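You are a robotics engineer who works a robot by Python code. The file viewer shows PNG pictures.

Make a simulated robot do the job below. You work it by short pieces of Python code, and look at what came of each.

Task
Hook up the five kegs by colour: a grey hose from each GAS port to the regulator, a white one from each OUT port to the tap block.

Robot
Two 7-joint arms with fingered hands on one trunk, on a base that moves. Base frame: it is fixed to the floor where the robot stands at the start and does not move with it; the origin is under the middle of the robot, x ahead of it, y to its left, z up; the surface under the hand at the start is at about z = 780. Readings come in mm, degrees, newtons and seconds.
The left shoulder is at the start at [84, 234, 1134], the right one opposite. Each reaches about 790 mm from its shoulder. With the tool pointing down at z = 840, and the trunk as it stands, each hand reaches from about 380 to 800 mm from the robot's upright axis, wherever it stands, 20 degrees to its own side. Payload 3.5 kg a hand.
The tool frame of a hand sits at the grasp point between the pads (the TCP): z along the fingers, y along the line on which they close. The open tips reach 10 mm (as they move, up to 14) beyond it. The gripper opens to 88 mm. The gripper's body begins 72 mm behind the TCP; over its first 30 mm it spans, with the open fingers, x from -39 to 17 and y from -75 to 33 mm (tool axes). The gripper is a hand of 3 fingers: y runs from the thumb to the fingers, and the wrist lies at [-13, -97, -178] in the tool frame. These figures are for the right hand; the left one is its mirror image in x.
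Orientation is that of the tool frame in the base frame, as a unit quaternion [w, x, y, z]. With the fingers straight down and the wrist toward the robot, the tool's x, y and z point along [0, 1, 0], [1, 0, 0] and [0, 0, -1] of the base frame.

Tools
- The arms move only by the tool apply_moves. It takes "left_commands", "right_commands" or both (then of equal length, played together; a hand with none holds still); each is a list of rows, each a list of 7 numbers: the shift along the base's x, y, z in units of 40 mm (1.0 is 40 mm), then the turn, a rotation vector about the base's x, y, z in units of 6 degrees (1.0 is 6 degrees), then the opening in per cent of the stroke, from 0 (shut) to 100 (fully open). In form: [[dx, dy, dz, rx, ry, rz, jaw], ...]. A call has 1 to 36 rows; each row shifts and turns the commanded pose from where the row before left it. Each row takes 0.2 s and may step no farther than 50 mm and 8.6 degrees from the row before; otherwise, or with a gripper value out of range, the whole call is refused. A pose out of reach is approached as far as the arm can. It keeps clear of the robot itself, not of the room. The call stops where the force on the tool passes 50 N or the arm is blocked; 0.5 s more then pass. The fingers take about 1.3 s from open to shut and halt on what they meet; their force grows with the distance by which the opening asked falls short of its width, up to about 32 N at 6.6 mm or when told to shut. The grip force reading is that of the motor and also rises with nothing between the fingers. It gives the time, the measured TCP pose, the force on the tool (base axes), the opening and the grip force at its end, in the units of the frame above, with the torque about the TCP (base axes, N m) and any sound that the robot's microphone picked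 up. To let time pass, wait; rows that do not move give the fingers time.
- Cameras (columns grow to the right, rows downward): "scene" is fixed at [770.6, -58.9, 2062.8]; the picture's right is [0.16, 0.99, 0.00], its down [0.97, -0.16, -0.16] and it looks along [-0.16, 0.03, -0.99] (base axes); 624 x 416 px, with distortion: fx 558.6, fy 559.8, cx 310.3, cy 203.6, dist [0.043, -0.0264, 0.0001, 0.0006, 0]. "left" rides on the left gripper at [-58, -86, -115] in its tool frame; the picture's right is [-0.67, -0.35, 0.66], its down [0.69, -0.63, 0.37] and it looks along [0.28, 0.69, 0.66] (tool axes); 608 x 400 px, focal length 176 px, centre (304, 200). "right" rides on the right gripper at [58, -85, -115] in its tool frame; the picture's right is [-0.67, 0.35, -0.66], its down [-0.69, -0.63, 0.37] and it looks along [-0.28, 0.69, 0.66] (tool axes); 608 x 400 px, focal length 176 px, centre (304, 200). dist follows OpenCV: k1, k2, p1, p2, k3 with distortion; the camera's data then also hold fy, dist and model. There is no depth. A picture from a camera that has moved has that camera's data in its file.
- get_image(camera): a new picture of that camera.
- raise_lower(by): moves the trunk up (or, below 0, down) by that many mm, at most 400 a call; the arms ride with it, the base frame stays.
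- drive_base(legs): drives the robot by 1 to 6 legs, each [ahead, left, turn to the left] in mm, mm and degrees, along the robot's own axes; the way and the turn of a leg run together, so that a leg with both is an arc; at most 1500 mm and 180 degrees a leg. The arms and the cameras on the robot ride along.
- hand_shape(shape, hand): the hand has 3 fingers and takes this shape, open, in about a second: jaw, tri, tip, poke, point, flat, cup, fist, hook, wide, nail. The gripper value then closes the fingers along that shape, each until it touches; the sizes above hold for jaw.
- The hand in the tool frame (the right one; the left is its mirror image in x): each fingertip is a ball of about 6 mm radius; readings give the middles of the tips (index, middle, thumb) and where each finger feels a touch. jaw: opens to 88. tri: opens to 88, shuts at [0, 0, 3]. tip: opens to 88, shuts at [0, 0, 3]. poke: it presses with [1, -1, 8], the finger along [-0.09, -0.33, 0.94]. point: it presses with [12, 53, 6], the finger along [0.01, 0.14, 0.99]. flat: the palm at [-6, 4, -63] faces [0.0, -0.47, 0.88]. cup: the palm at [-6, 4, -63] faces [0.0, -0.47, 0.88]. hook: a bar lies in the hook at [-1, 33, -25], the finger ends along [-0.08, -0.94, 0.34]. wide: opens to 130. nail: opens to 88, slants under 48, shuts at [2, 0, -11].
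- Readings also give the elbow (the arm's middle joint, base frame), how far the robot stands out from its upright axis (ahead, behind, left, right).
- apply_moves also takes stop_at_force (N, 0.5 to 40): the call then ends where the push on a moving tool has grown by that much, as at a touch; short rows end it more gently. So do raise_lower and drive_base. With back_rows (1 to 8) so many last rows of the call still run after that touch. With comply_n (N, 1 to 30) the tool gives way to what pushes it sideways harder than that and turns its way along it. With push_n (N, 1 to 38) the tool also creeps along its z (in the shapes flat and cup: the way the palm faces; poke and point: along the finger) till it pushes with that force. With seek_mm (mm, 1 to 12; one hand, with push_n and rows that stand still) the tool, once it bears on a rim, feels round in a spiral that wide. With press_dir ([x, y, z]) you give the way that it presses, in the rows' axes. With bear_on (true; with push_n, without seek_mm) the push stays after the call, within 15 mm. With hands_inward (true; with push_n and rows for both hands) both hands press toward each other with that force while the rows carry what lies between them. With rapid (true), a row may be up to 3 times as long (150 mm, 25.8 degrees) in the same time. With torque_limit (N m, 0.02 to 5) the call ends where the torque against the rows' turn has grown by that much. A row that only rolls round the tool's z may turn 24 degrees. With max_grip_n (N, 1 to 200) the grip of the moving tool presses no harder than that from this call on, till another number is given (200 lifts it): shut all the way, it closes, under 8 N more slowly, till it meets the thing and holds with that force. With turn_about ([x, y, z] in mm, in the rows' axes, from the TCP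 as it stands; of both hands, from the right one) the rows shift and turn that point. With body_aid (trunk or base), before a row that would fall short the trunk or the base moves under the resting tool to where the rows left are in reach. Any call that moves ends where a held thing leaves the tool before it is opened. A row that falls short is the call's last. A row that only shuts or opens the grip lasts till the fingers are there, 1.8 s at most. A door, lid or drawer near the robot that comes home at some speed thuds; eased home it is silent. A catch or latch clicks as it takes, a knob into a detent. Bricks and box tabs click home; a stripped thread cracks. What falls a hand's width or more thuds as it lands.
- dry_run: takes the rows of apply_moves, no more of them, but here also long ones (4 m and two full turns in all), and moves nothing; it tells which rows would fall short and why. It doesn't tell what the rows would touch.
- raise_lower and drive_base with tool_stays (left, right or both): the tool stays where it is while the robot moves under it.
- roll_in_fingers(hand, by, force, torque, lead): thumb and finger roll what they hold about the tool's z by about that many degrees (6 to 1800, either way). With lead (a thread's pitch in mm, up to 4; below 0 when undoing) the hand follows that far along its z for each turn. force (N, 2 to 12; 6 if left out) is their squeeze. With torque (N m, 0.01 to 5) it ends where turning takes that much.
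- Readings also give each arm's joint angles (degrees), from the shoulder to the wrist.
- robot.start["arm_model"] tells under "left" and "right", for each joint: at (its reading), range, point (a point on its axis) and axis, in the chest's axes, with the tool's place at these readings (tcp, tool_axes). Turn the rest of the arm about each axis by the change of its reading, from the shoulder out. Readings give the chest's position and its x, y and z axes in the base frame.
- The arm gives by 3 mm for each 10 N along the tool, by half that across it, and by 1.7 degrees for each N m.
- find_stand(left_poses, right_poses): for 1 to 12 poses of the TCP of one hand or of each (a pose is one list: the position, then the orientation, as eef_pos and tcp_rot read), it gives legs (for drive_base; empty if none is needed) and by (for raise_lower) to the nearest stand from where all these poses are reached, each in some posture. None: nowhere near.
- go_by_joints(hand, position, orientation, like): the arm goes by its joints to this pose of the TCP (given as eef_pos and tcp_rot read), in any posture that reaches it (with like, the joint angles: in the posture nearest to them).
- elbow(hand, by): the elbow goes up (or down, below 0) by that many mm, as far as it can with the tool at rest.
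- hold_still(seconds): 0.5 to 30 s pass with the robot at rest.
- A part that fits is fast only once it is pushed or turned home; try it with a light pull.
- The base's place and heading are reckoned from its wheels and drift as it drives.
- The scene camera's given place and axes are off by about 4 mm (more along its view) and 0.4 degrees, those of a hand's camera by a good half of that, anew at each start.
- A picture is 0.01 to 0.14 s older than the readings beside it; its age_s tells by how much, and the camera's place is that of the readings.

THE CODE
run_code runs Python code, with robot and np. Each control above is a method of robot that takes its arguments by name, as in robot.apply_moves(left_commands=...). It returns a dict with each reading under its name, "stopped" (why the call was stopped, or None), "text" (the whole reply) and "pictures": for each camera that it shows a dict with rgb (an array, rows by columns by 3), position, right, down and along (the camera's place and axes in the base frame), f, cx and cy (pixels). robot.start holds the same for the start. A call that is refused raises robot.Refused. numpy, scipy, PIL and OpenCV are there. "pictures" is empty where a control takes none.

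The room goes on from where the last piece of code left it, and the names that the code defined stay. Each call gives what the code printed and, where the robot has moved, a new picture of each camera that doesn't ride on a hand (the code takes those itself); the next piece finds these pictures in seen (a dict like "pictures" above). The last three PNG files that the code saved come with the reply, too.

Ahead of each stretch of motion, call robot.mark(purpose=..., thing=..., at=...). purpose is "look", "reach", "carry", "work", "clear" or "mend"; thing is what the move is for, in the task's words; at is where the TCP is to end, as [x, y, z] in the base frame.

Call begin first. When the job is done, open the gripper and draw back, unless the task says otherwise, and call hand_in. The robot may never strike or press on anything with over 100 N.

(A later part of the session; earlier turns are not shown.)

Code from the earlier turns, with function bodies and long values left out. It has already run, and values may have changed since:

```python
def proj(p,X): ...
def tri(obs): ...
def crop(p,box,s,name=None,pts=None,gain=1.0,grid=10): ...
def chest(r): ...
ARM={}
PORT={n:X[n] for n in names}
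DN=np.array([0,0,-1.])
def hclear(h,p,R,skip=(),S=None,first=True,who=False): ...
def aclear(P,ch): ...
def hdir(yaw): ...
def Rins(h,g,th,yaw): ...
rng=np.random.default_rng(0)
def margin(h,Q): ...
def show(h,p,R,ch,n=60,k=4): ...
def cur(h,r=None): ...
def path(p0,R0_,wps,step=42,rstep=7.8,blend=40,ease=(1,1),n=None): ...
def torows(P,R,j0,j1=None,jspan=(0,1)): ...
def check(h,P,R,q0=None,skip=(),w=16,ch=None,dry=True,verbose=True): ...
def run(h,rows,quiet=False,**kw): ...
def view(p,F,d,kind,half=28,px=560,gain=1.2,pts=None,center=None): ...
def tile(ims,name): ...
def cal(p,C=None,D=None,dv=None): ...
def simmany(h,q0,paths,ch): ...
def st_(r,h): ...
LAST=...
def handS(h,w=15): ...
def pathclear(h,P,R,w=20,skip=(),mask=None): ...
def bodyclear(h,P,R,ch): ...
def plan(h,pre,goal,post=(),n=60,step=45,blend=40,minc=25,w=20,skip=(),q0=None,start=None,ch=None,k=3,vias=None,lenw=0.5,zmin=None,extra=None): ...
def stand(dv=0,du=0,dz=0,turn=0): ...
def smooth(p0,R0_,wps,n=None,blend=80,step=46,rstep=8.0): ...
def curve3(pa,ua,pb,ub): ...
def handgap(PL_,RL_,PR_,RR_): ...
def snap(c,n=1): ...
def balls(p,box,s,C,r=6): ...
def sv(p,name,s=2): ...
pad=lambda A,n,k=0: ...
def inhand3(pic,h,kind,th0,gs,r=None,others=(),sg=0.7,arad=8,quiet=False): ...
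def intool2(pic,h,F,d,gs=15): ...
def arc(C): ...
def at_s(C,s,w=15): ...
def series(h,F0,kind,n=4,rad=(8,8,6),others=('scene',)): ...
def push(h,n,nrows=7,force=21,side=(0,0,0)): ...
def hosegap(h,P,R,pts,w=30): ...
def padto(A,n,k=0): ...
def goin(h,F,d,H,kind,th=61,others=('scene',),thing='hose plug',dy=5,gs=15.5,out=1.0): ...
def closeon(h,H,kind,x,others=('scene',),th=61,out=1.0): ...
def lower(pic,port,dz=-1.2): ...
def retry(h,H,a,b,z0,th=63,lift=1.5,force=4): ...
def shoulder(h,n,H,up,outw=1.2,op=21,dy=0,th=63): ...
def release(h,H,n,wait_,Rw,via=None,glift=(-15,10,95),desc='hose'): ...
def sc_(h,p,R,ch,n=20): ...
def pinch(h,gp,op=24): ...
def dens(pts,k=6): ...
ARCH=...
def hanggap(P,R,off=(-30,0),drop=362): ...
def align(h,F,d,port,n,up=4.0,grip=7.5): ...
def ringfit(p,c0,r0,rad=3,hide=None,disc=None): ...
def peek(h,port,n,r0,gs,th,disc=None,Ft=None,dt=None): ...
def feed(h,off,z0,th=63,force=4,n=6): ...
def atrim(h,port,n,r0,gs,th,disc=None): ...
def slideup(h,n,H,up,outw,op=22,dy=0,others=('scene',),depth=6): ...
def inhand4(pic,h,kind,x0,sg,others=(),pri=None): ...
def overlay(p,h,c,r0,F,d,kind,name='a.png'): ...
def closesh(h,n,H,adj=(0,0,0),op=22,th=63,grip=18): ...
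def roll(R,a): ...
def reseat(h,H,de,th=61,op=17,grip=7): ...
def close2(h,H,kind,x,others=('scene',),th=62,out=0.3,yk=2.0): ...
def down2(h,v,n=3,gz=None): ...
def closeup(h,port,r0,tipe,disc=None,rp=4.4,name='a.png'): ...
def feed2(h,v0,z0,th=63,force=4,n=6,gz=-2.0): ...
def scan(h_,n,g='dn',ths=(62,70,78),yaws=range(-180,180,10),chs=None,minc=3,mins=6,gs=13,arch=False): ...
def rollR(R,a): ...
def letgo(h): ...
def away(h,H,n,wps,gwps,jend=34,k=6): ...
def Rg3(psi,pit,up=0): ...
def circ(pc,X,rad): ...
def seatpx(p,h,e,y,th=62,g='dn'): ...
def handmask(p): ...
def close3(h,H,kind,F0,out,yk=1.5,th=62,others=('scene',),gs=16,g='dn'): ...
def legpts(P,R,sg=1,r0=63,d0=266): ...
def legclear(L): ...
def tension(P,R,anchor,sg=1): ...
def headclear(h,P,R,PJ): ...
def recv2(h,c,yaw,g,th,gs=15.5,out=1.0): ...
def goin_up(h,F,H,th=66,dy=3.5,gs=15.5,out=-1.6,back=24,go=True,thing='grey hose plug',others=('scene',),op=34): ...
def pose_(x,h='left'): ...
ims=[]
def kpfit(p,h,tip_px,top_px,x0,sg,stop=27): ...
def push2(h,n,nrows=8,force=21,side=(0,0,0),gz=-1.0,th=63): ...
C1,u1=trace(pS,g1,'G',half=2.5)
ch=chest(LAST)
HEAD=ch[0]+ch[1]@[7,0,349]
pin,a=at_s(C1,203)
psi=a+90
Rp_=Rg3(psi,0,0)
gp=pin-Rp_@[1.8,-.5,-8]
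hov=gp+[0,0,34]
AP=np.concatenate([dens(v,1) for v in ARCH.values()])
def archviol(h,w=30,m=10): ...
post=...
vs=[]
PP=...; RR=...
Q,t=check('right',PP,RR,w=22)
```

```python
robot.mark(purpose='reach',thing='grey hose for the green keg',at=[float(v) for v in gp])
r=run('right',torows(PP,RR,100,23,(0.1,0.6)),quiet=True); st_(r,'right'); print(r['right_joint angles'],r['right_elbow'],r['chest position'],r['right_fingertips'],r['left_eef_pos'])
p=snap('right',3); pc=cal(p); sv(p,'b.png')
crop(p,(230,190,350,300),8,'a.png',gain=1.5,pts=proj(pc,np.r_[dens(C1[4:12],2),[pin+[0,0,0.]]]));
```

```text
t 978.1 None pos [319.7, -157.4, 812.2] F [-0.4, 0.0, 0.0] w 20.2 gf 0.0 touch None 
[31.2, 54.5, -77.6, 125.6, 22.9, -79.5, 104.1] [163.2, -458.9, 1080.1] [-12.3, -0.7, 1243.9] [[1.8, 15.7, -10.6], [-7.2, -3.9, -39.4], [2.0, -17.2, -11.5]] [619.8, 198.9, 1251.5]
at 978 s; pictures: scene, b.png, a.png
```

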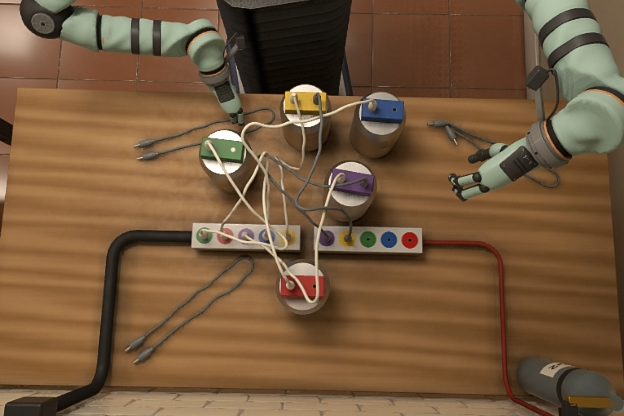

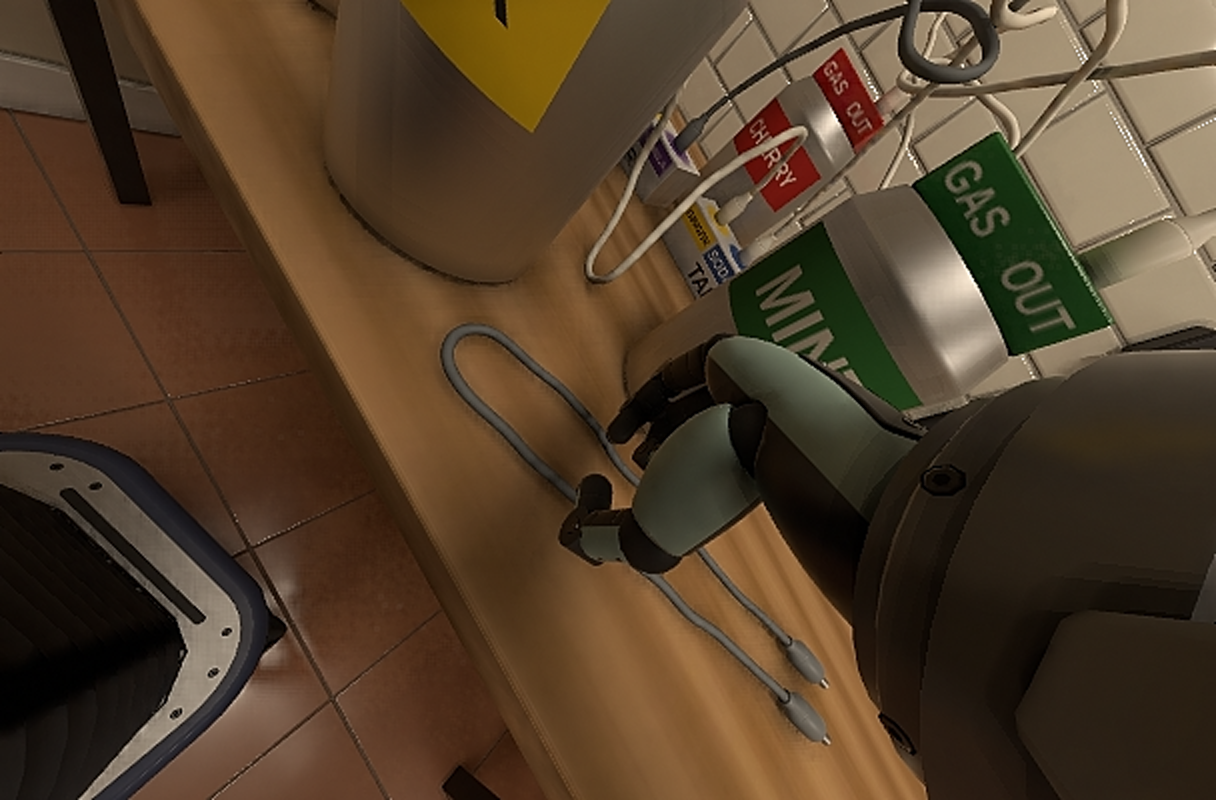

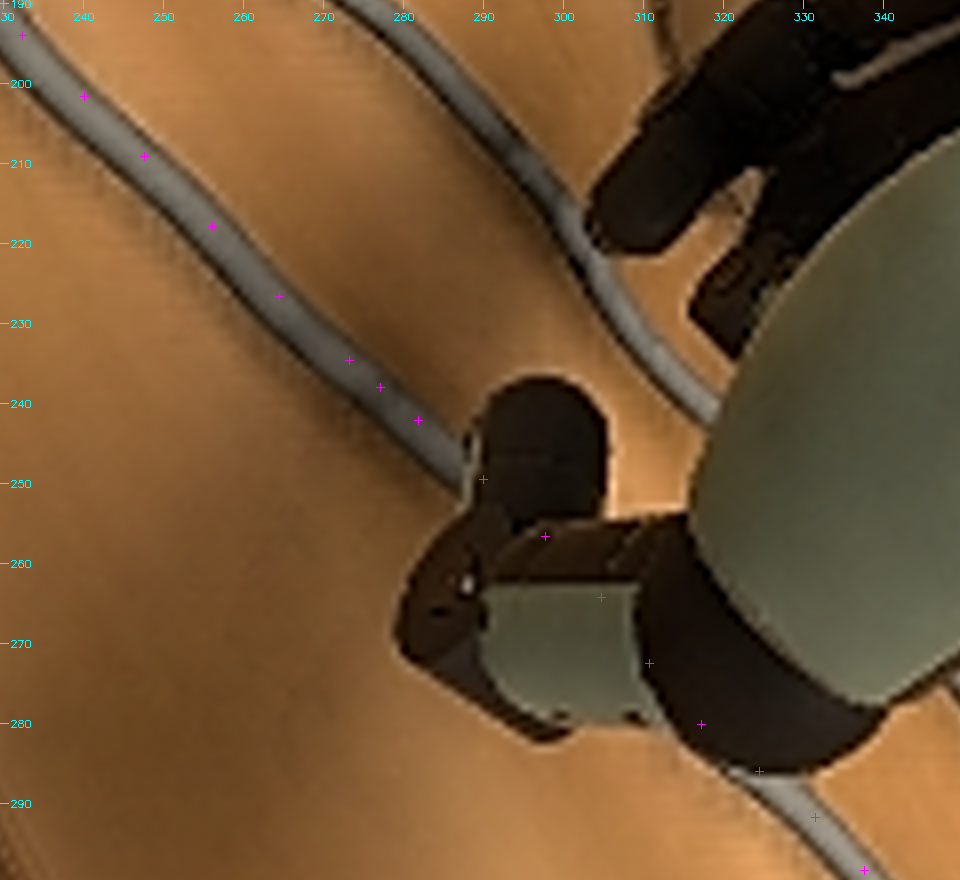

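```python
r=pinch('right',gp,23)
T=np.array(r['right_fingertips']); print('tip distance',np.linalg.norm(T[0]-T[2]).round(1),r.get('right_touch'))
p=snap('right',3); crop(p,(240,190,350,300),8,'a.png',gain=1.8);
```

```text
t 980.3 stopped in row 4 (right hand): the force on the tool changed by as much as was asked; the commanded pose now lies on the row's line, as far along as the tool got pos [318.9, -153.9, 775.7] F [-0.6, 0.4, 1.0] w 20.3 gf 0.1 touch [[5.2, 12.7, -3.7], None, None] 
t 982.2 None pos [318.9, -153.9, 775.5] F [-0.3, 0.8, 0.6] w 0.0 gf 12.6 touch [[6.4, 4.4, -3.9], None, None] 
[[3.1, 4.3, -10.7], [-7.0, -3.2, -43.5], [1.8, -9.1, -10.8]]
tip distance 13.5 [[6.4, 4.4, -3.9], None, None]
at 982 s; pictures: scene, a.png
```

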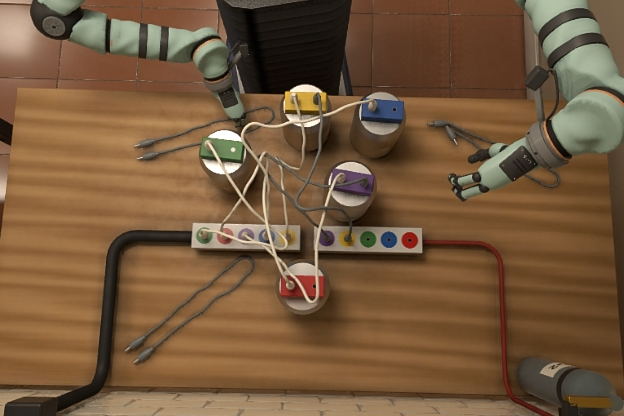

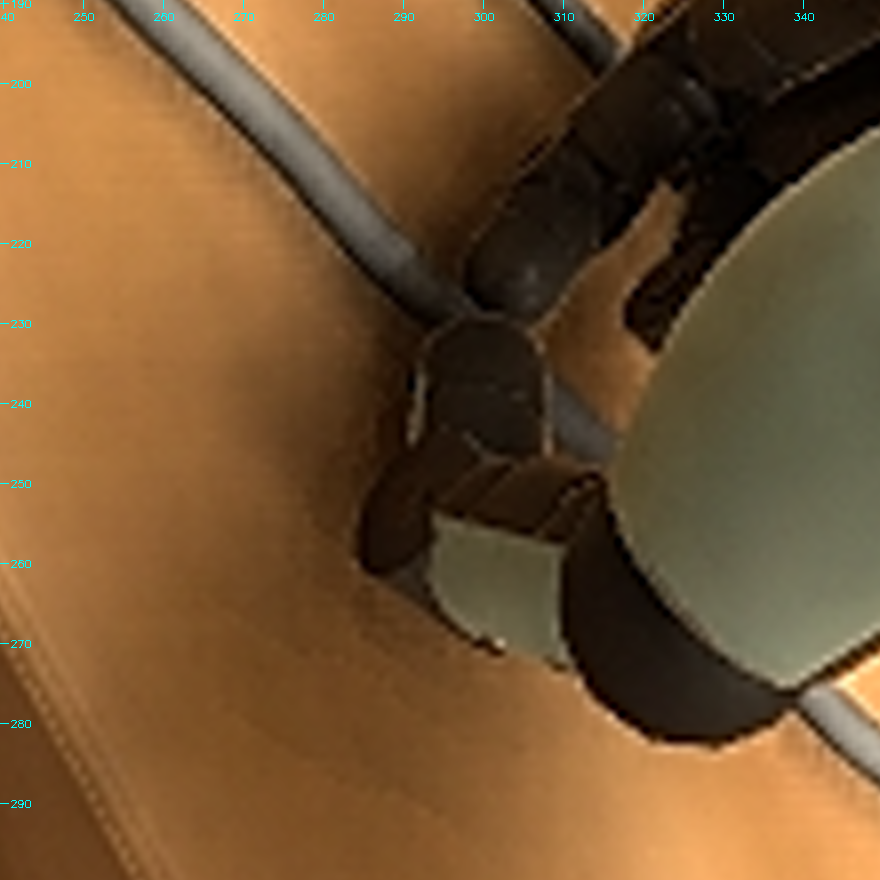

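```python
def search(h,gen,N=120,ch=None,start=None,q0=None,post=None,extra=None,blend=70,k=3,w=10,minc=20,skipn=3,lenw=.3,step=46):
    ch=ch or chest(LAST); p0,R0_=start or cur(h); q0=np.array(LAST[h+'_joint angles'] if q0 is None else q0,float)
    W=[gen() for _ in range(N)]; paths=[smooth(p0,R0_,w_,blend=blend,step=step) for w_ in W]; full=paths
    if post:
        full=[]
        for P,R in paths:
            Pp,Rp=path(P[-1],R[-1],post,step=45,blend=20); full.append((np.r_[P,Pp[1:]],np.r_[R,Rp[1:]]))
    Qs,E,PJ=simmany(h,q0,full,ch); T=len(Qs); mg=margin(h,Qs.reshape(-1,7)).reshape(T,N); mg[:skipn]=99; ac=aclear(PJ.reshape(-1,7,3),ch).reshape(T,N); dq=np.abs(np.diff(Qs,axis=0)).max((0,2)); out=[]
    for i,(P,R) in enumerate(paths):
        c=np.minimum(pathclear(h,P,R,w,('table',)),bodyclear(h,P,R,ch)); viol=minc-c.min()
        if extra is not None: viol=max(viol,extra(P,R))
        s=min(mg[:,i].min()+6,ac[:,i].min()/1.5,24)-5*max(E[:,i].max()-2,0)-2*max(viol,0)-lenw*len(P)-.25*max(dq[i]-20,0); out.append((s,i,mg[:,i].min(),ac[:,i].min(),viol,dq[i],np.abs(Qs[:,i,5]).min(),E[:,i].max()))
    out.sort(key=lambda x:-x[0])
    for s,i,m,a,v,d_,j6,e_ in out[:k]: print('  cand',i,'score %.0f rows %d margin %.0f arm %.0f viol %.0f dq %.0f j6 %.0f err %.0f'%(s,len(paths[i][0])-1,m,a,v,d_,j6,e_),Qs[len(paths[i][0])-1,i].round().astype(int).tolist(),Qs[-1,i].round().astype(int).tolist())
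    i=out[0][1]; search.w=W[i]; search.Q=Qs[:,i]; return paths[i]
U=rng.uniform
def gen():
    return [(cur('right')[0]+[3,-22,50],Rp_),(np.array([U(350,400),U(-340,-290),U(880,930)]),Rg3(U(0,20),U(-15,0),U(-10,10))),(np.array([U(430,500),U(-440,-380),U(1050,1130)]),Rg3(U(0,30),U(-10,15),U(-10,10))),(np.array([U(450,500),U(-400,-330),U(1350,1420)]),Rg3(U(20,50),U(0,20),0)),(np.array([450,-175,1470.]),Rg3(48,15,0))]
post=[(np.array([455,-162,1385.]),Rg3(48,15,0)),(np.array([455,-162,1335.]),Rg3(48,15,0)),(np.array([520,-30,1330.]),Rg3(120,10,-24))]
PP,RR=search('right',gen,post=post); Q,t=check('right',PP,RR,w=5,skip=('table',)); print(PP.round()[::3]); print(search.Q.round()[::4])
```

```text
cand 118 score 4 rows 30 margin 7 arm 116 viol -1 dq 14 j6 29 err 0 [111, 72, -50, 83, 143, -98, 33] [97, 37, -41, 57, 157, -110, -42]
  cand 69 score 4 rows 29 margin 7 arm 116 viol -3 dq 16 j6 44 err 0 [112, 72, -51, 83, 144, -97, 32] [97, 37, -42, 57, 157, -110, -42]
  cand 12 score 4 rows 30 margin 8 arm 116 viol 0 dq 14 j6 53 err 0 [111, 71, -49, 83, 143, -98, 34] [97, 37, -40, 57, 156, -111, -41]
rows 30 hand clear (21.4, 'kegg', [-6.0, 25.0, -74.0]) at 6 | sim err 0 margin 13 arm clear 128@0 minJ6 29 end [111.  72. -50.  83. 144. -98.  33.] elbow [ 224. -429. 1412.]
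  dry: every row is in reach
[[ 319. -154.  776.]
 [ 320. -161.  792.]
 [ 329. -212.  848.]
 [ 354. -311.  920.]
 [ 418. -384. 1007.]
 [ 473. -426. 1114.]
 [ 464. -406. 1244.]
 [ 454. -368. 1368.]
 [ 451. -261. 1431.]
 [ 450. -191. 1463.]
 [ 450. -175. 1470.]]
[[  30.   51.  -80.  118.   17.  -74.  104.]
 [  31.   56.  -78.  124.   22.  -76.  103.]
 [  42.   84.  -76.  131.   43.  -51.   87.]
 [  55.  103.  -76.  121.   68.  -32.   57.]
 [  69.  108.  -68.  111.  106.  -41.   25.]
 [  90.   99.  -56.   92.  139.  -90.   23.]
 [ 106.   82.  -52.   86.  145. -101.   32.]
 [ 111.   72.  -50.   83.  144.  -98.   33.]
 [ 104.   75.  -49.   93.  138.  -89.   32.]
 [  89.   71.  -45.  101.  133.  -76.   12.]
 [  89.   55.  -41.   84.  144.  -88.  -17.]
 [  96.   38.  -41.   60.  156. -108.  -40.]]
at 982 s; pictures: scene
```

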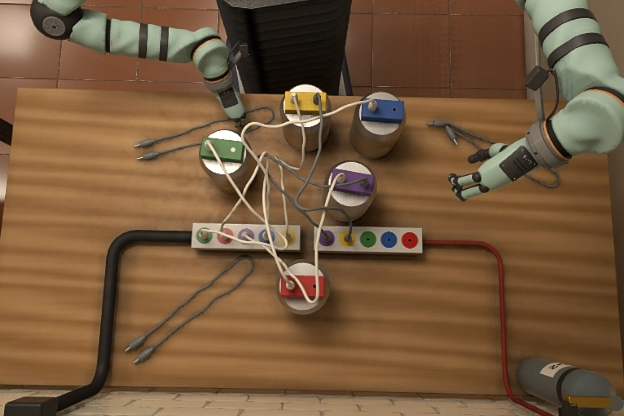

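```python
H=-75; Hd=H+180; Rup=Rins('left','up',66,H); wl=np.array([440,-40,1180.])
pgG,_=recv2('left',PORT['gG']+[0,0,45],H,'up',66)
p0,R0_=cur('left'); PL_,RL_=smooth(p0,R0_,[(np.array([530,90,1235.]),Rins('left','up',66,-108)),(wl,Rup)],step=25,rstep=5)
Q,t=check('left',PL_,RL_,w=30); print(min(hosegap('left',PL_,RL_,v,30).min() for v in ARCH.values()))
P2,R2=path(wl,Rup,[(pgG-24*hdir(H)+[0,0,70],Rup),(pgG,Rup),(pgG-[0,0,35],Rup)],step=25,blend=15); Q2,_=check('left',P2,R2,q0=Q[-1],w=30,dry=False); print({k:hosegap('left',P2,R2,v,30).tolist() for k,v in ARCH.items() if k in('W1','W4','G2')})
n_=len(PP); k_=n_-len(PL_); PLp=np.r_[np.repeat(PL_[:1],k_,0),PL_]; RLp=np.r_[np.repeat(RL_[:1],k_,0),RL_]; print(handgap(PLp,RLp,PP,RR).min())
```

```text
rows 22 hand clear (164.2, 'plugyO', [-2.0, -26.0, -16.0]) at 22 | sim err 312 margin 2 arm clear 21@21 minJ6 106 end [ 116.   -7.  -31.    4. -162.  108.  170.] elbow [ 278.   59. 1352.]
  dry: left hand would fall short: row 12, 13, 14, 15, 16, 17, 18 (row 12: joint 3, 7 at its end (1 is at the shoulder); short by 7.0 mm and 2.0 degrees; another posture of the arm reaches the last pose; with body_aid the robot looks for a place from which the rows a
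72
rows 11 hand clear (28.6, 'pluggO', [-2.0, -26.0, -16.0]) at 11 | sim err 368 margin 2 arm clear 4@5 minJ6 65 end [  97.  -21.  -90.    4. -103.   65.  170.] elbow [ 260.   25. 1218.]
{'W1': [72, 66, 53, 38, 22, 6, -4, -5, -10, -21, -11, -5], 'W4': [180, 170, 151, 127, 103, 80, 57, 37, 24, 26, 28, 29], 'G2': [78, 77, 77, 82, 88, 99, 104, 101, 102, 103, 104, 102]}
185.30654797795893
at 982 s; pictures: scene
```

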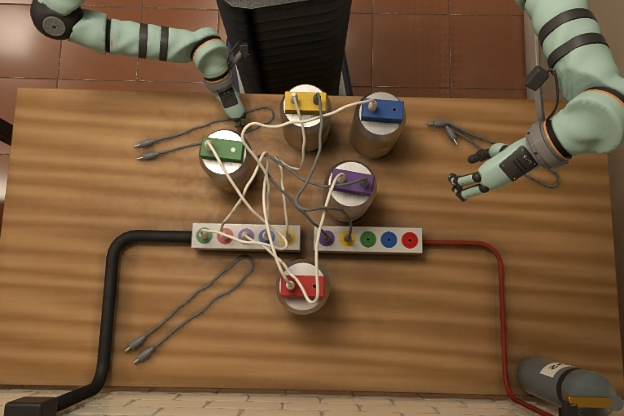

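```python
robot.mark(purpose='carry',thing='grey hose to the green keg GAS port',at=[450.,-175.,1470.])
r=run('right',torows(PP,RR,0),quiet=True); st_(r,'right'); T=np.array(r['right_fingertips']); print('tip distance',np.linalg.norm(T[0]-T[2]).round(1),r['right_joint angles'])
pS=snap('scene'); pL=snap('left'); pR=snap('right'); sv(pS,'a.png'); sv(pL,'b.png'); sv(pR,'c.png')
```

```text
t 989.4 None pos [448.7, -175.1, 1469.8] F [0.2, 0.6, -1.1] w 0.0 gf 12.2 touch None 
tip distance 13.3 [110.8, 72.0, -48.6, 84.0, 143.5, -98.5, 34.3]
at 990 s; pictures: scene, a.png, b.png, c.png
```

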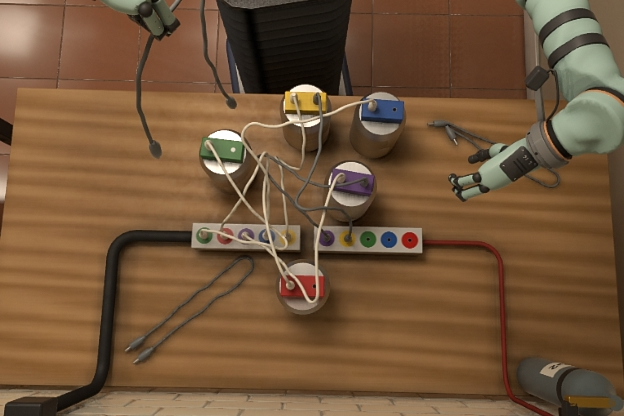

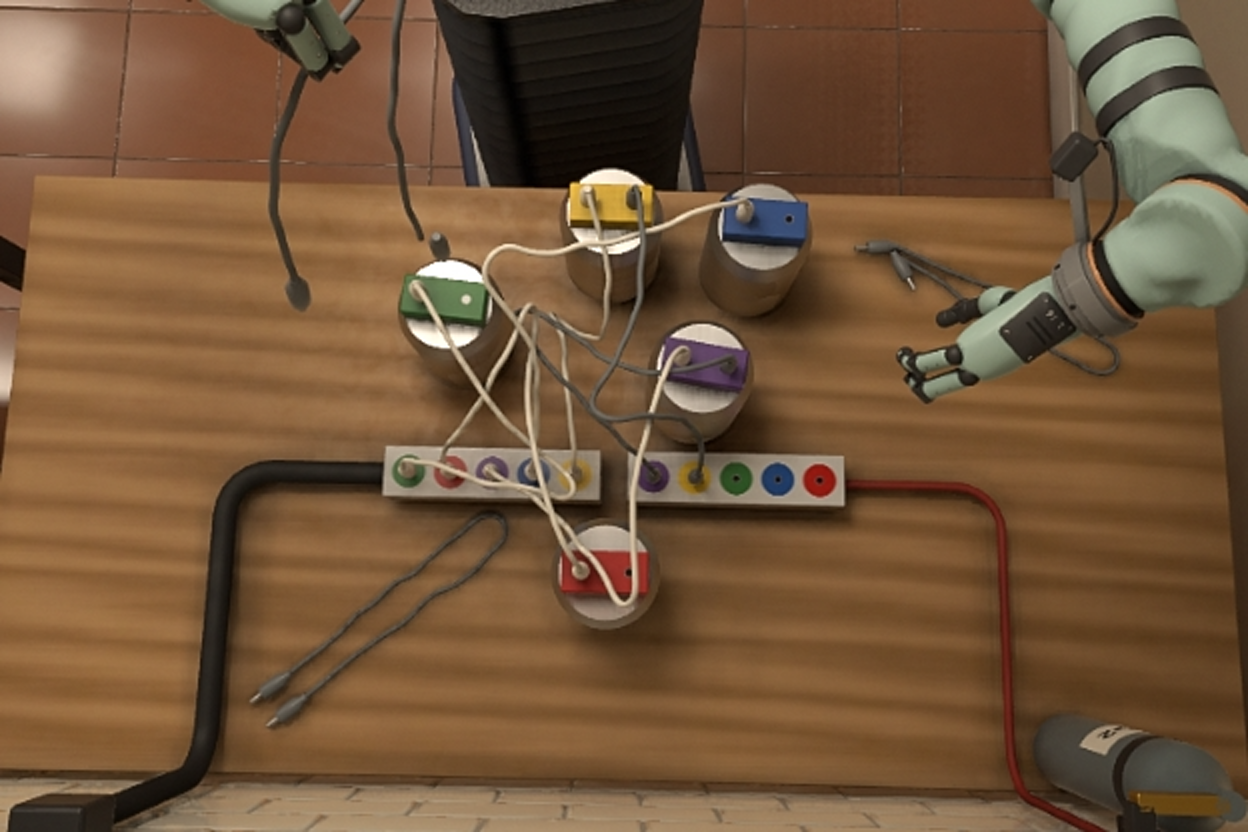

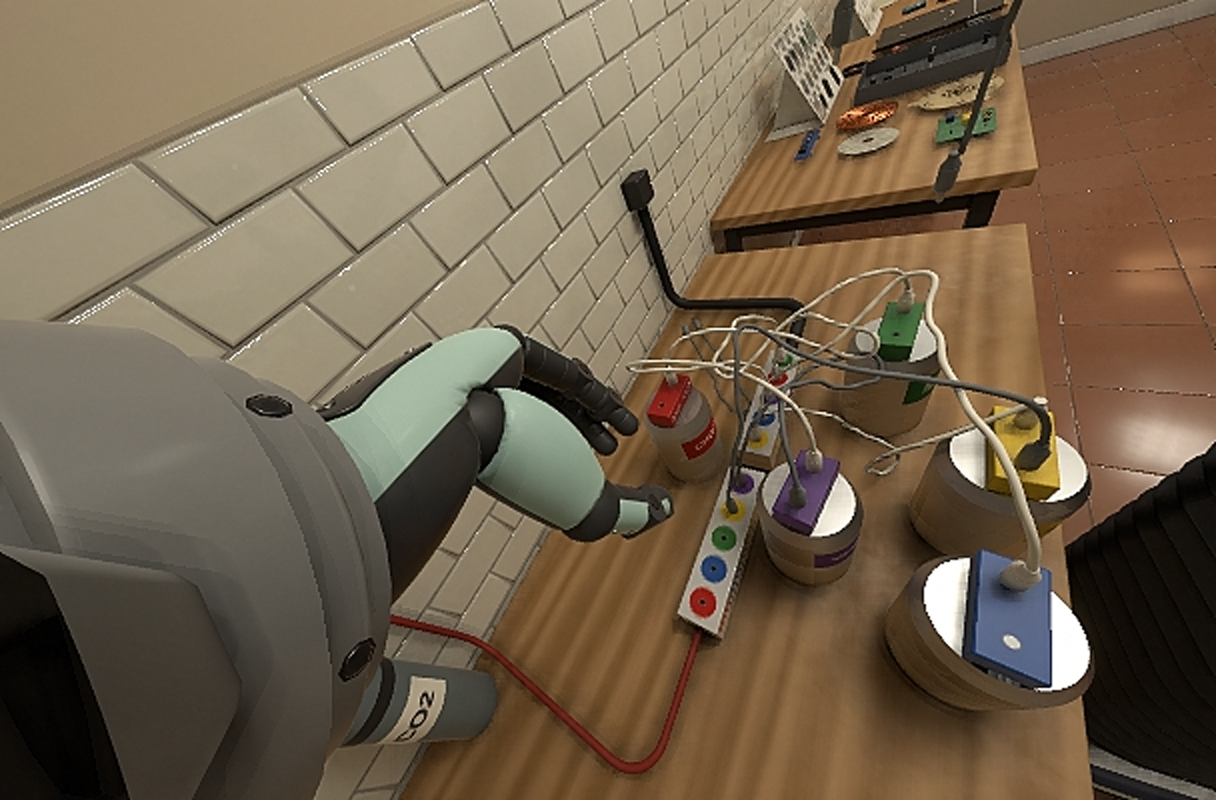

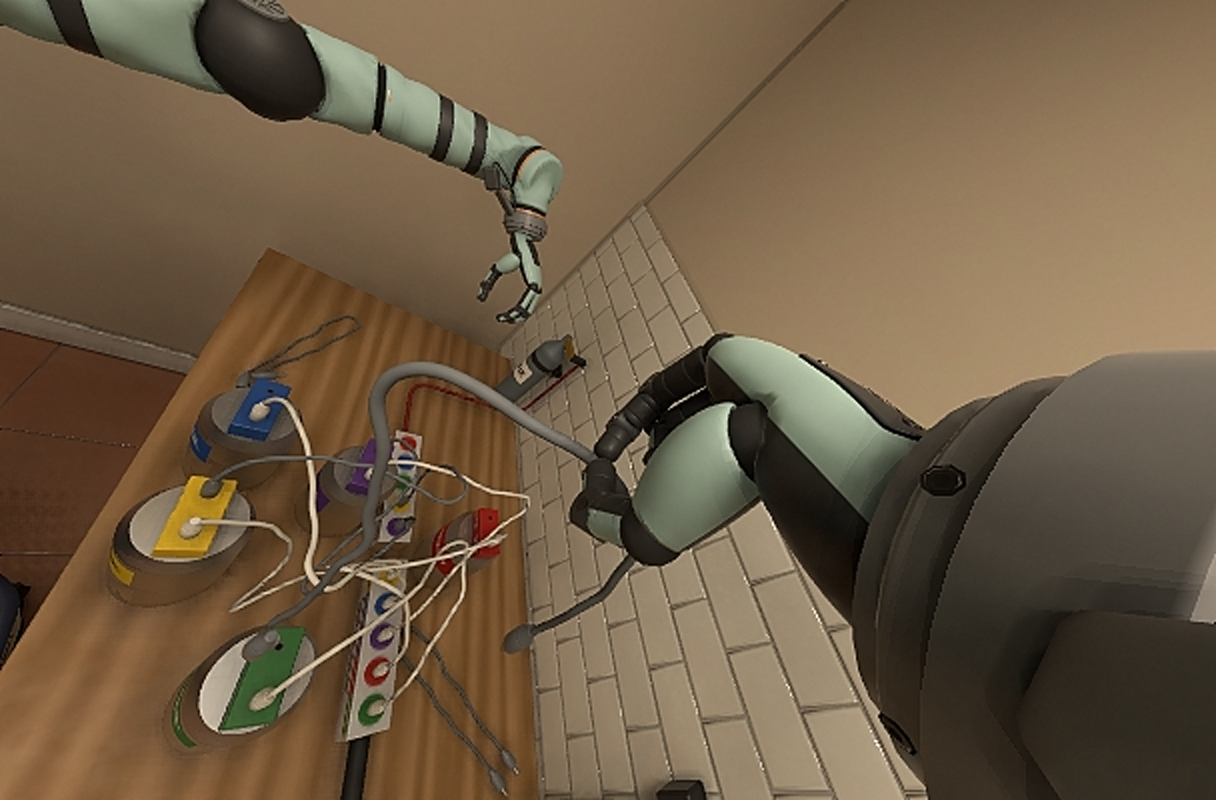

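```python
ch=chest(LAST); print(LAST['left_joint angles'],ARM['left']['rng'].tolist())
for g_,th_,H_ in (('up',66,-75),('up',66,-95),('up',66,-115),('dn',62,-55),('dn',62,-70),('dn',66,60)):
    pg_,R_=recv2('left',PORT['gG']+[0,0,10],H_,g_,th_); print(g_,H_); show('left',pg_,R_,ch,n=80)
pS=snap('scene'); pR=snap('right'); crop(pS,(120,0,300,200),5,'a.png',gain=1.3); crop(pR,(80,260,300,380),5,'b.png',gain=1.3);
```

```text
[101.7, 39.3, -74.9, 17.5, -80.3, 109.0, 106.7] [[-66.0, 170.0], [-23.0, 147.0], [-147.0, 147.0], [2.0, 144.0], [-164.0, 164.0], [-164.0, 164.0], [-172.0, 172.0]]
up -75
   [  64.    3.  -60.   89.   51. -109.  139.] score 26 elbow [ 298.  175. 1102.]
   [  57.   -1.  -54.   89.   44. -111.  133.] score 22 elbow [ 276.  164. 1075.]
   [  55.   -3.  -52.   88.  149.  112. -123.] score 15 elbow [ 268.  159. 1066.]
   [ 103.   10. -101.   89. -151.   76.  -59.] score 13 elbow [ 336.  151. 1293.]
up -95
   [ 61.   8. -57.  91.  51. -91. 111.] score 30 elbow [ 299.  205. 1096.]
   [ 120.    9. -122.   91. -141.   36.  -40.] score 23 elbow [ 311.  125. 1366.]
   [ 52.   0. -46.  91.  44. -97. 100.] score 23 elbow [ 265.  181. 1055.]
   [ 106.   15. -106.   91. -146.   52.  -63.] score 18 elbow [ 339.  175. 1312.]
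up -115
   [ 98.  21. -99.  88.  66. -37. 106.] score 30 elbow [ 347.  212. 1281.]
   [ 102.   19. -105.   88. -132.   32.  -86.] score 30 elbow [ 344.  200. 1301.]
   [  92.   21.  -92.   88. -136.   43. -101.] score 28 elbow [ 348.  223. 1255.]
   [ 117.   13. -123.   87. -142.   16.  -50.] score 22 elbow [ 323.  150. 1357.]
dn -55
   [ 105.   11. -116.   61.  -13.   52.   33.] score 30 elbow [ 337.  157. 1299.]
   [ 92.  14. -91.  61. -53.  58.  51.] score 30 elbow [ 345.  189. 1245.]
   [ 76.  11. -63.  61. 128. -76. -80.] score 30 elbow [ 332.  194. 1171.]
   [ 81.  13. -71.  61. 136. -70. -84.] score 28 elbow [ 338.  197. 1192.]
dn -70
   [ 91.   7. -87.  44. -60.  82.  27.] score 30 elbow [ 335.  152. 1228.]
   [  96.    6. -100.   44.  -44.   78.   23.] score 29 elbow [ 335.  145. 1249.]
   [ 79.   3. -57.  44. 138. -96. -92.] score 26 elbow [ 325.  152. 1177.]
   [ 77.   2. -53.  44. 134. -99. -91.] score 25 elbow [ 322.  150. 1170.]
dn 60
   [ 97.  -1. -88.  73.  77. -94.  93.] score 22 elbow [ 321.  109. 1246.]
   [ 104.   -1.  -97.   73. -148.   86. -135.] score 16 elbow [ 316.   97. 1279.]
   [  61.  -14.  -49.   72.   38. -117.   69.] score 9 elbow [ 259.   98. 1093.]
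   [ 57. -19. -43.  72. 132. 116. 165.] score 4 elbow [ 240.   86. 1079.]
at 995 s; pictures: a.png, b.png
```

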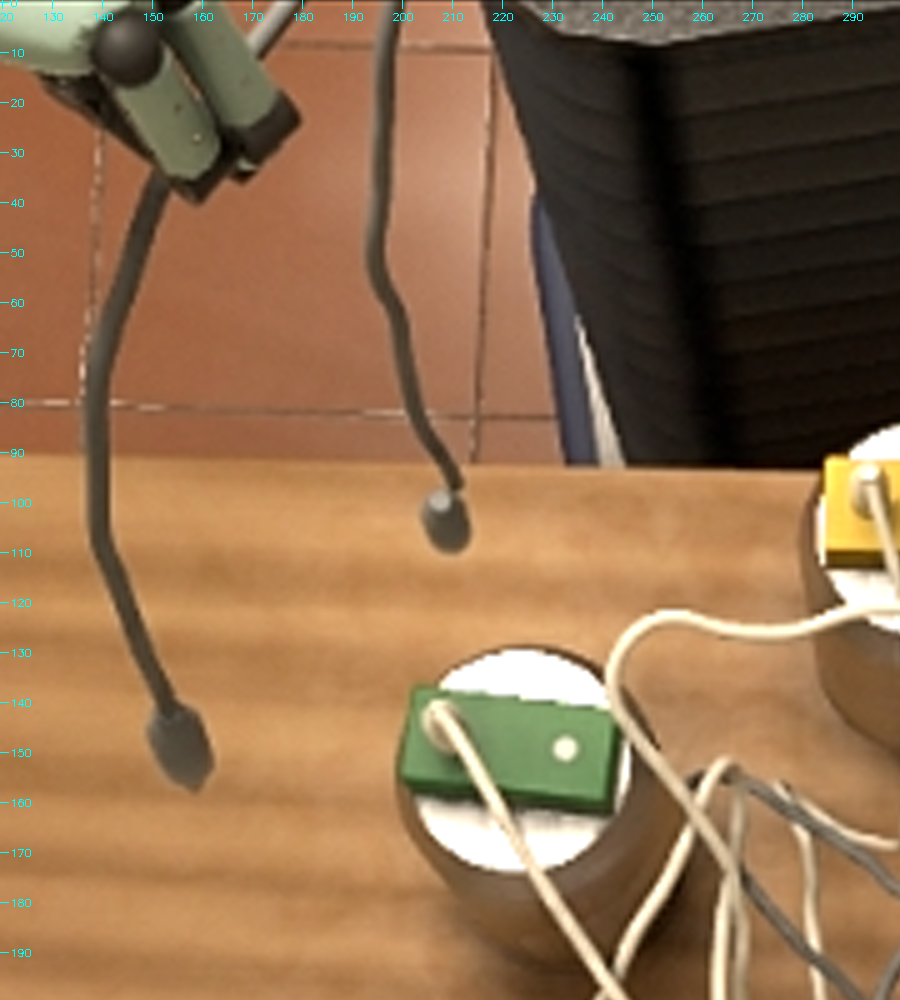

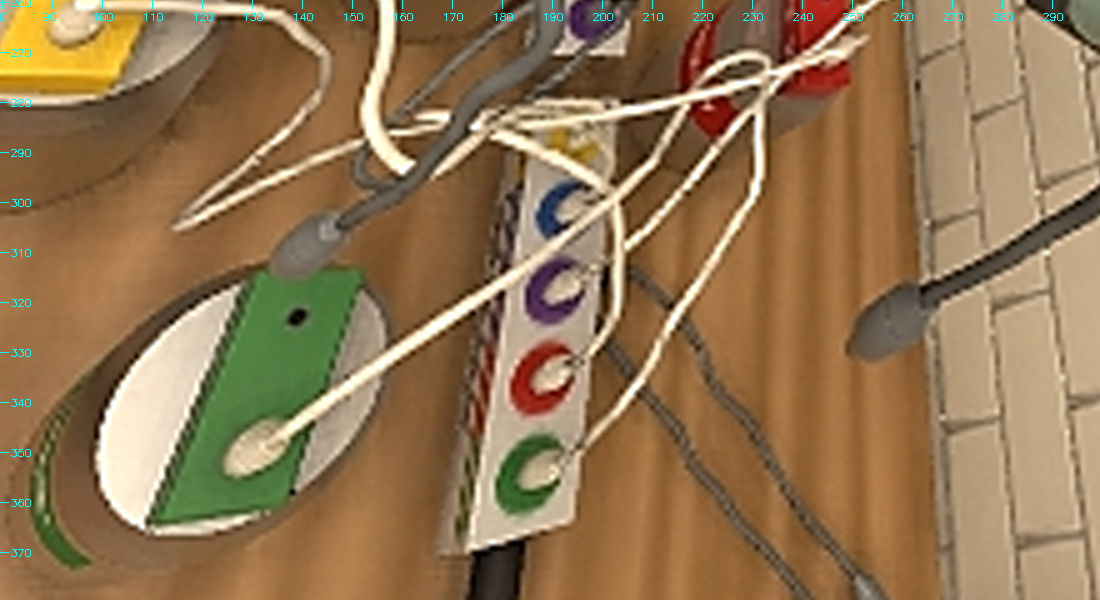

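```python
pS=snap('scene'); pR=snap('right'); pL=snap('left')
w1s=[(372,103),(365,100),(350,103),(335,110),(320,116),(300,121),(280,125),(265,125),(255,122),(247,125),(243,133),(245,143),(252,153),(260,165),(266,177),(267,195),(266,215)]
w1l=np.array([(1035,565),(1030,520),(1008,460),(975,415),(952,380),(935,335),(928,308),(937,282),(925,273),(900,283),(870,308),(840,335)])/2-.25
X=curve3(pS,w1s,pL,w1l); print(X.round(0))
w1r=np.array([(268,403),(290,408),(303,440),(312,480),(313,520),(309,560),(315,582),(335,580),(345,570)])/2-.25
X=curve3(pS,w1s,pR,w1r); print(X.round(0))
for th_ in (55,62,68):
  for H_ in (-20,-30,-40,-50,-60,-75):
    pg_,R_=recv2('left',PORT['gG']+[0,0,27],H_,'dn',th_); P=np.array([pg_-24*hdir(H_)+[0,0,25],pg_,pg_-[0,0,10],pg_-[0,0,21]]); R=np.array([R_]*4)
    print(th_,H_,'W1',hosegap('left',P,R,ARCH['W1'],26),'W4',hosegap('left',P,R,ARCH['W4'],26),'hard',[hclear('left',q,R_,S=handS('left',26),first=False,skip=('gG',)).round() for q in P])
```

```text
[[ 391.  107.  956.    0.]
 [ 419.  107. 1041.    0.]
 [ 448.  102. 1111.    0.]
 [ 442.   40. 1073.    0.]
 [ 409.  -94.  958.    0.]
 [ 445.  -69. 1056.    0.]
 [ 457.  -67. 1092.    0.]
 [ 445. -104. 1091.    0.]
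 [ 482.   -8. 1175.    0.]
 [ 468. -128. 1077.    0.]
 [ 493. -119. 1056.    0.]
 [ 520. -106. 1030.    0.]]
[[ 417.  126. 1016.    2.]
 [ 429.   90. 1067.    0.]
 [ 442.   42. 1075.    0.]
 [ 451.  -10. 1078.    0.]
 [ 453.  -57. 1078.    0.]
 [ 447. -104. 1096.    0.]
 [ 455. -124. 1088.    0.]
 [ 469. -127. 1096.    0.]
 [ 469. -125. 1121.    0.]]
55 -20 W1 [40 17 12  7] W4 [25  3  2  1] hard [np.float64(41.0), np.float64(9.0), np.float64(1.0), np.float64(-2.0)]
55 -30 W1 [32  5 -1 -5] W4 [29  7  6  6] hard [np.float64(45.0), np.float64(12.0), np.float64(5.0), np.float64(3.0)]
55 -40 W1 [ 23  -1  -9 -15] W4 [33 10 10 10] hard [np.float64(50.0), np.float64(16.0), np.float64(10.0), np.float64(8.0)]
55 -50 W1 [  3 -10 -14 -11] W4 [36 13 14 14] hard [np.float64(55.0), np.float64(21.0), np.float64(16.0), np.float64(15.0)]
55 -60 W1 [  0 -15 -24 -17] W4 [40 15 16 18] hard [np.float64(60.0), np.float64(26.0), np.float64(22.0), np.float64(21.0)]
55 -75 W1 [-14 -18 -16 -11] W4 [44 20 20 22] hard [np.float64(67.0), np.float64(34.0), np.float64(31.0), np.float64(27.0)]
62 -20 W1 [36 12  5 -1] W4 [25  1  0 -1] hard [np.float64(39.0), np.float64(8.0), np.float64(0.0), np.float64(-3.0)]
62 -30 W1 [ 28   4  -3 -12] W4 [29  5  4  4] hard [np.float64(44.0), np.float64(10.0), np.float64(3.0), np.float64(0.0)]
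62 -40 W1 [ 18  -3  -9 -14] W4 [32  9  9  9] hard [np.float64(48.0), np.float64(14.0), np.float64(8.0), np.float64(6.0)]
62 -50 W1 [  9 -13 -17 -18] W4 [36 12 12 13] hard [np.float64(53.0), np.float64(19.0), np.float64(14.0), np.float64(12.0)]
62 -60 W1 [ -3 -10 -20 -22] W4 [39 15 16 17] hard [np.float64(58.0), np.float64(24.0), np.float64(19.0), np.float64(18.0)]
62 -75 W1 [-16 -15 -19 -20] W4 [43 19 20 22] hard [np.float64(64.0), np.float64(31.0), np.float64(28.0), np.float64(27.0)]
68 -20 W1 [32  6  1 -6] W4 [24  0 -2 -3] hard [np.float64(38.0), np.float64(8.0), np.float64(-0.0), np.float64(-4.0)]
68 -30 W1 [ 24   0  -6 -11] W4 [28  4  3  2] hard [np.float64(42.0), np.float64(9.0), np.float64(2.0), np.float64(-1.0)]
68 -40 W1 [ 15  -4 -12 -16] W4 [32  8  7  7] hard [np.float64(46.0), np.float64(12.0), np.float64(6.0), np.float64(4.0)]
68 -50 W1 [  6  -7 -17 -24] W4 [35 11 11 12] hard [np.float64(51.0), np.float64(17.0), np.float64(11.0), np.float64(9.0)]
68 -60 W1 [ -4  -7 -16 -24] W4 [39 14 15 16] hard [np.float64(56.0), np.float64(22.0), np.float64(17.0), np.float64(16.0)]
68 -75 W1 [-14 -10 -14 -17] W4 [43 19 20 22] hard [np.float64(62.0), np.float64(29.0), np.float64(26.0), np.float64(25.0)]
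at 999 s; pictures: none, as the robot has not moved
```

```python
for i in range(3):
    pS=snap('scene'); pR=snap('right'); pL=snap('left')
    if i==0: crop(pS,(190,80,240,130),10,'a.png',gain=1.3,grid=5); a_=crop(pR,(110,280,170,330),10,gain=1.3,grid=5); b_=crop(pL,(430,60,530,150),6,gain=1.3); tile([a_,b_],'b.png')
```

```text
at 1006 s; pictures: a.png, b.png
```

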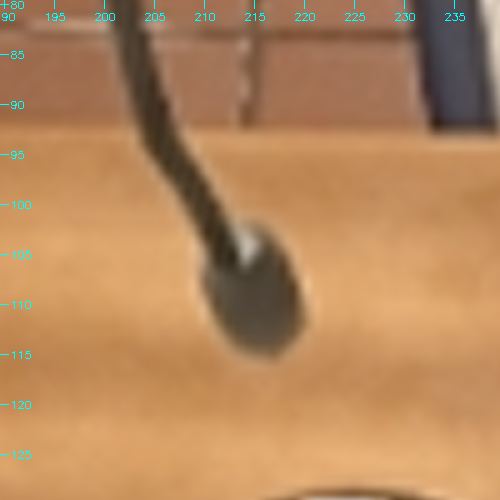

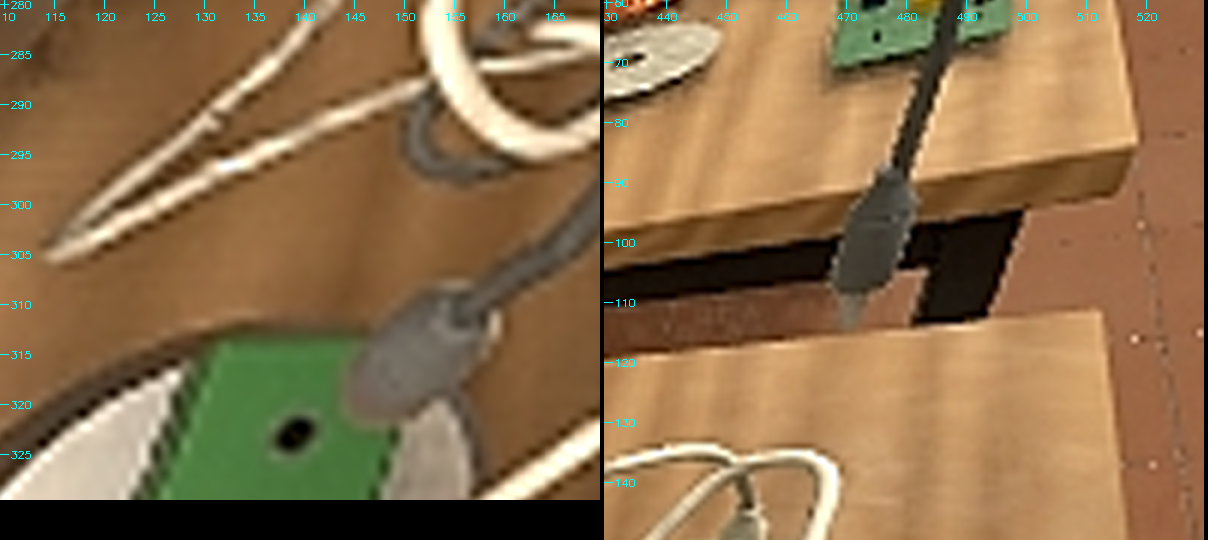

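```python
X,res=tri([(cal(pS),(215,109)),(cal(pR),(151,315)),(cal(pL),(474.5,99))]); print(X.round(),res)
Fc=X-[0,0,12]; seq=[]
for i in range(10): seq.append(robot.get_image(camera='left'))
print([s['t'] for s in seq]); 
ims=[crop({'rgb':s['pictures']['left']['rgb'].astype(np.float32)},(445,65,505,135),3,gain=1.2,grid=10) for s in seq]; tile(ims,'a.png')
```

```text
[ 432. -168. 1139.] [array([-1.1,  2.9]), array([-1. , -1.5]), array([ 2.3, -1.1])]
Traceback (most recent call last):
  File "code475", line 4, in <module>
    print([s['t'] for s in seq]);
           ~^^^^^
KeyError: 't'
at 1010 s; pictures: none, as the robot has not moved
```

```python
print(seq[0].keys())
ims=[crop({'rgb':(s['pictures']['left'] if 'pictures' in s else s)['rgb'].astype(np.float32)},(445,65,505,135),3,gain=1.2,grid=10) for s in seq]; tile(ims,'a.png')
Fc=np.array([432,-168,1127.]); F,pics=series('left',Fc,'G',n=4,rad=(16,16,10),others=('right','scene')); tile([view(p,F,DN,'G') for p in pics],'b.png')
```

```text
dict_keys(['stopped', 'text', 'taken', 'pictures'])
front [ 432.4 -169.4 1125.9] d [0.0, 0.0, -1.0] scores [0.41, 0.36, 0.44]
front [ 432.4 -169.4 1125.9] d [0.0, 0.0, -1.0] scores [0.39, 0.35, 0.44]
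front [ 432.4 -169.3 1126. ] d [0.0, 0.0, -1.0] scores [0.4, 0.36, 0.44]
front [ 432.4 -169.4 1125.9] d [0.0, 0.0, -1.0] scores [0.4, 0.35, 0.44]
mean [ 432.4 -169.4 1125.9] spread [0.  0.1 0.1]
at 1010 s; pictures: a.png, b.png
```

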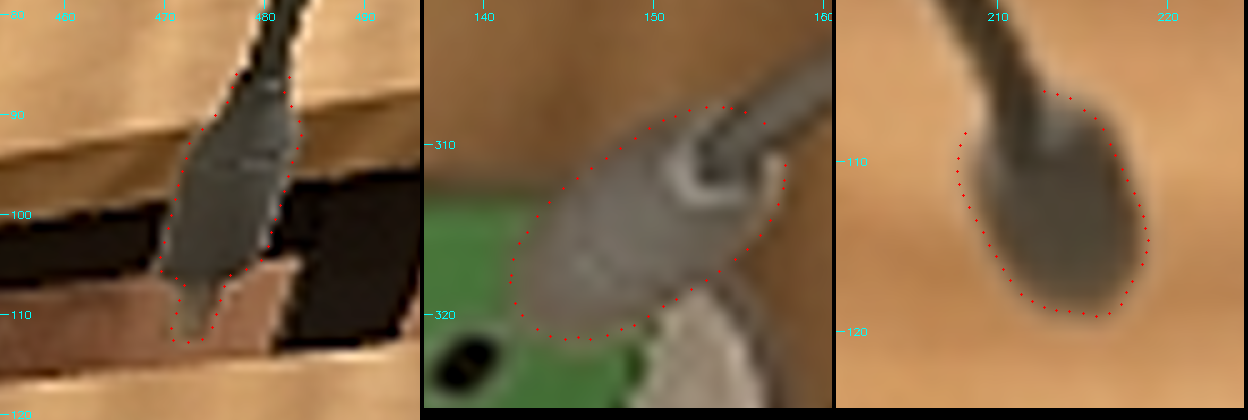

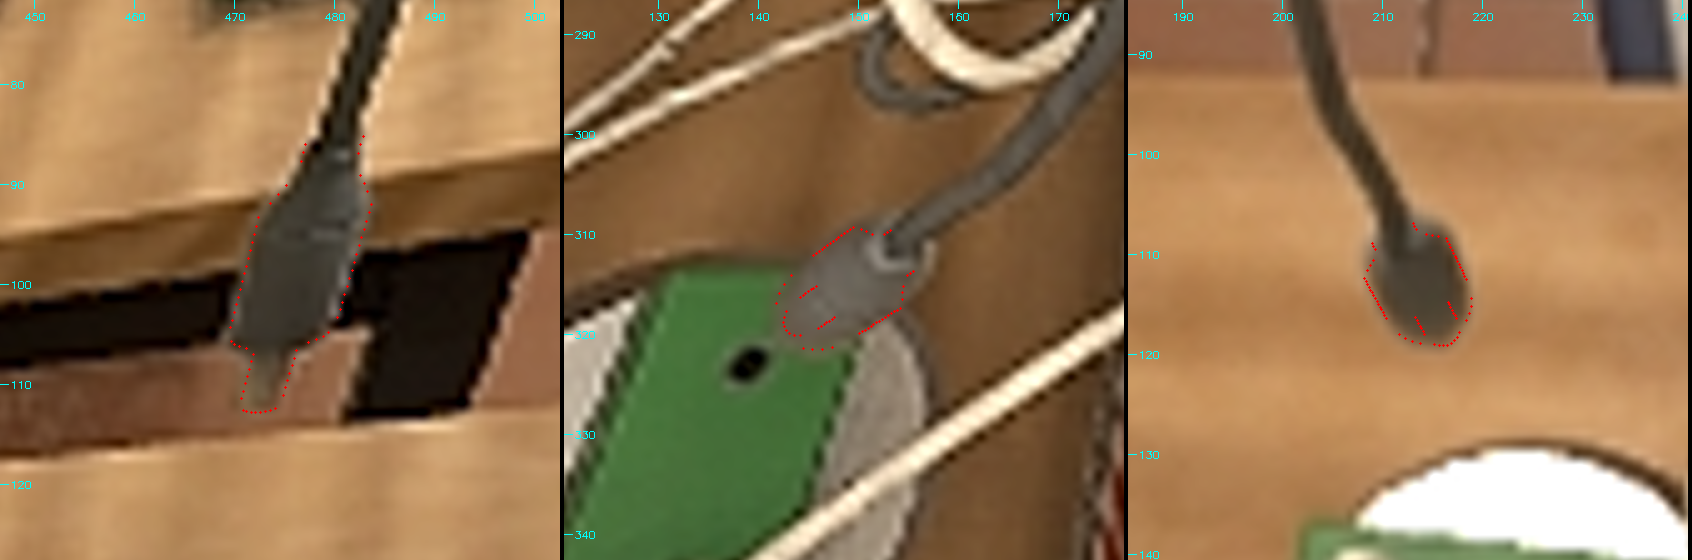

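```python
h='left'; H=-38; th=59; n='gG'
X,res=tri([(cal(pics[2]),(155.5,148)),(cal(pics[1]),(257,324))]); print('short plug about',X.round(),res)
Fn=PORT[n]+[0,0,32]; dv=Fn-F; pg0,Rg0=cur('right'); PR_,RR_=smooth(pg0,Rg0,[(pg0+dv*[.8,.8,.25],Rg0),(pg0+dv,Rg0)],n=22); check('right',PR_,RR_,w=5)
pgG,RgG=recv2('left',Fn,H,'dn',th); pre=pgG-48*hdir(H)+[0,0,22]
AP=np.concatenate([dens(v,1) for v in ARCH.values()])
def gen():
    return [(np.array([U(440,540),U(20,110),U(1200,1260)]),Rins('left','dn',U(70,100),U(-25,5))),(np.array([U(375,410),U(-120,-70),U(1130,1180)]),Rins('left','dn',U(56,66),U(-45,-25))),(pre,RgG)]
hangline=dens([F+[0,0,-130],F+[0,0,300]],20)
def ex(P,R): return max(archviol('left',30,8)(P,R),22-hosegap('left',P[::2],R[::2],[Fn,Fn+[0,0,400]],30).min())
PL_,RL_=search('left',gen,N=80,post=[(pgG,RgG),(pgG-[0,0,26],RgG)],extra=ex,w=30,minc=12,step=36); Q,t=check('left',PL_,RL_,w=30); print(PL_.round()[::2]); print(search.Q.round()[::3])
print(hosegap('left',PL_,RL_,ARCH['W1'],30),hosegap('left',PL_,RL_,[F-[0,0,130],F+[0,0,300]],30))
```

```text
short plug about [ 526. -239. 1286.] [array([ 0.3, -0.1]), array([0.1, 0.3])]
rows 22 hand clear (325.4, 'pluggO', [2.0, -17.0, -16.0]) at 22 | sim err 0 margin 21 arm clear 151@0 minJ6 79 end [ 92.  76. -47. 102. 130. -79.  29.] elbow [ 223. -464. 1351.]
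  dry: every row is in reach
  cand 0 score 17 rows 22 margin 31 arm 95 viol -15 dq 11 j6 48 err 0 [82, 29, -75, 95, -97, 48, 105] [79, 19, -75, 77, -92, 48, 91]
  cand 1 score 17 rows 22 margin 22 arm 95 viol -15 dq 11 j6 49 err 1 [82, 28, -74, 95, -97, 49, 105] [79, 19, -75, 77, -92, 49, 91]
  cand 45 score 17 rows 22 margin 25 arm 95 viol -15 dq 11 j6 49 err 0 [82, 28, -74, 95, -97, 49, 105] [79, 19, -75, 77, -92, 49, 91]
rows 22 hand clear (67.4, 'pluggO', [10.0, 36.0, -17.0]) at 22 | sim err 0 margin 10 arm clear 110@0 minJ6 48 end [ 82.  28. -74.  95. -97.  48. 105.] elbow [ 343.  274. 1223.]
  dry: every row is in reach
[[ 620.  199. 1252.]
 [ 616.  195. 1252.]
 [ 599.  181. 1251.]
 [ 562.  151. 1248.]
 [ 512.  110. 1246.]
 [ 464.   60. 1235.]
 [ 435.    1. 1205.]
 [ 416.  -57. 1167.]
 [ 410.  -99. 1117.]
 [ 413. -119. 1072.]
 [ 415. -128. 1051.]
 [ 415. -130. 1046.]]
[[102.  39. -75.  18. -80. 109. 107.]
 [ 99.  46. -72.  33. -79. 101. 114.]
 [ 96.  56. -68.  65. -79.  88. 124.]
 [ 97.  60. -66.  92. -84.  77. 129.]
 [ 96.  53. -66. 104. -89.  67. 128.]
 [ 92.  40. -69. 103. -94.  58. 120.]
 [ 85.  31. -73.  98. -97.  51. 110.]
 [ 83.  29. -75.  95. -97.  48. 105.]
 [ 79.  19. -75.  77. -92.  48.  91.]
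 [ 79.  19. -75.  77. -92.  48.  91.]]
[269 268 265 259 248 232 212 190 170 153 136 119 102  85  67  46  31  27  27  31  34  35  36] [391 390 386 377 362 340 312 281 248 216 184 154 124  97  72  56  45  37  27  26  26  23  22]
at 1010 s; pictures: scene
```

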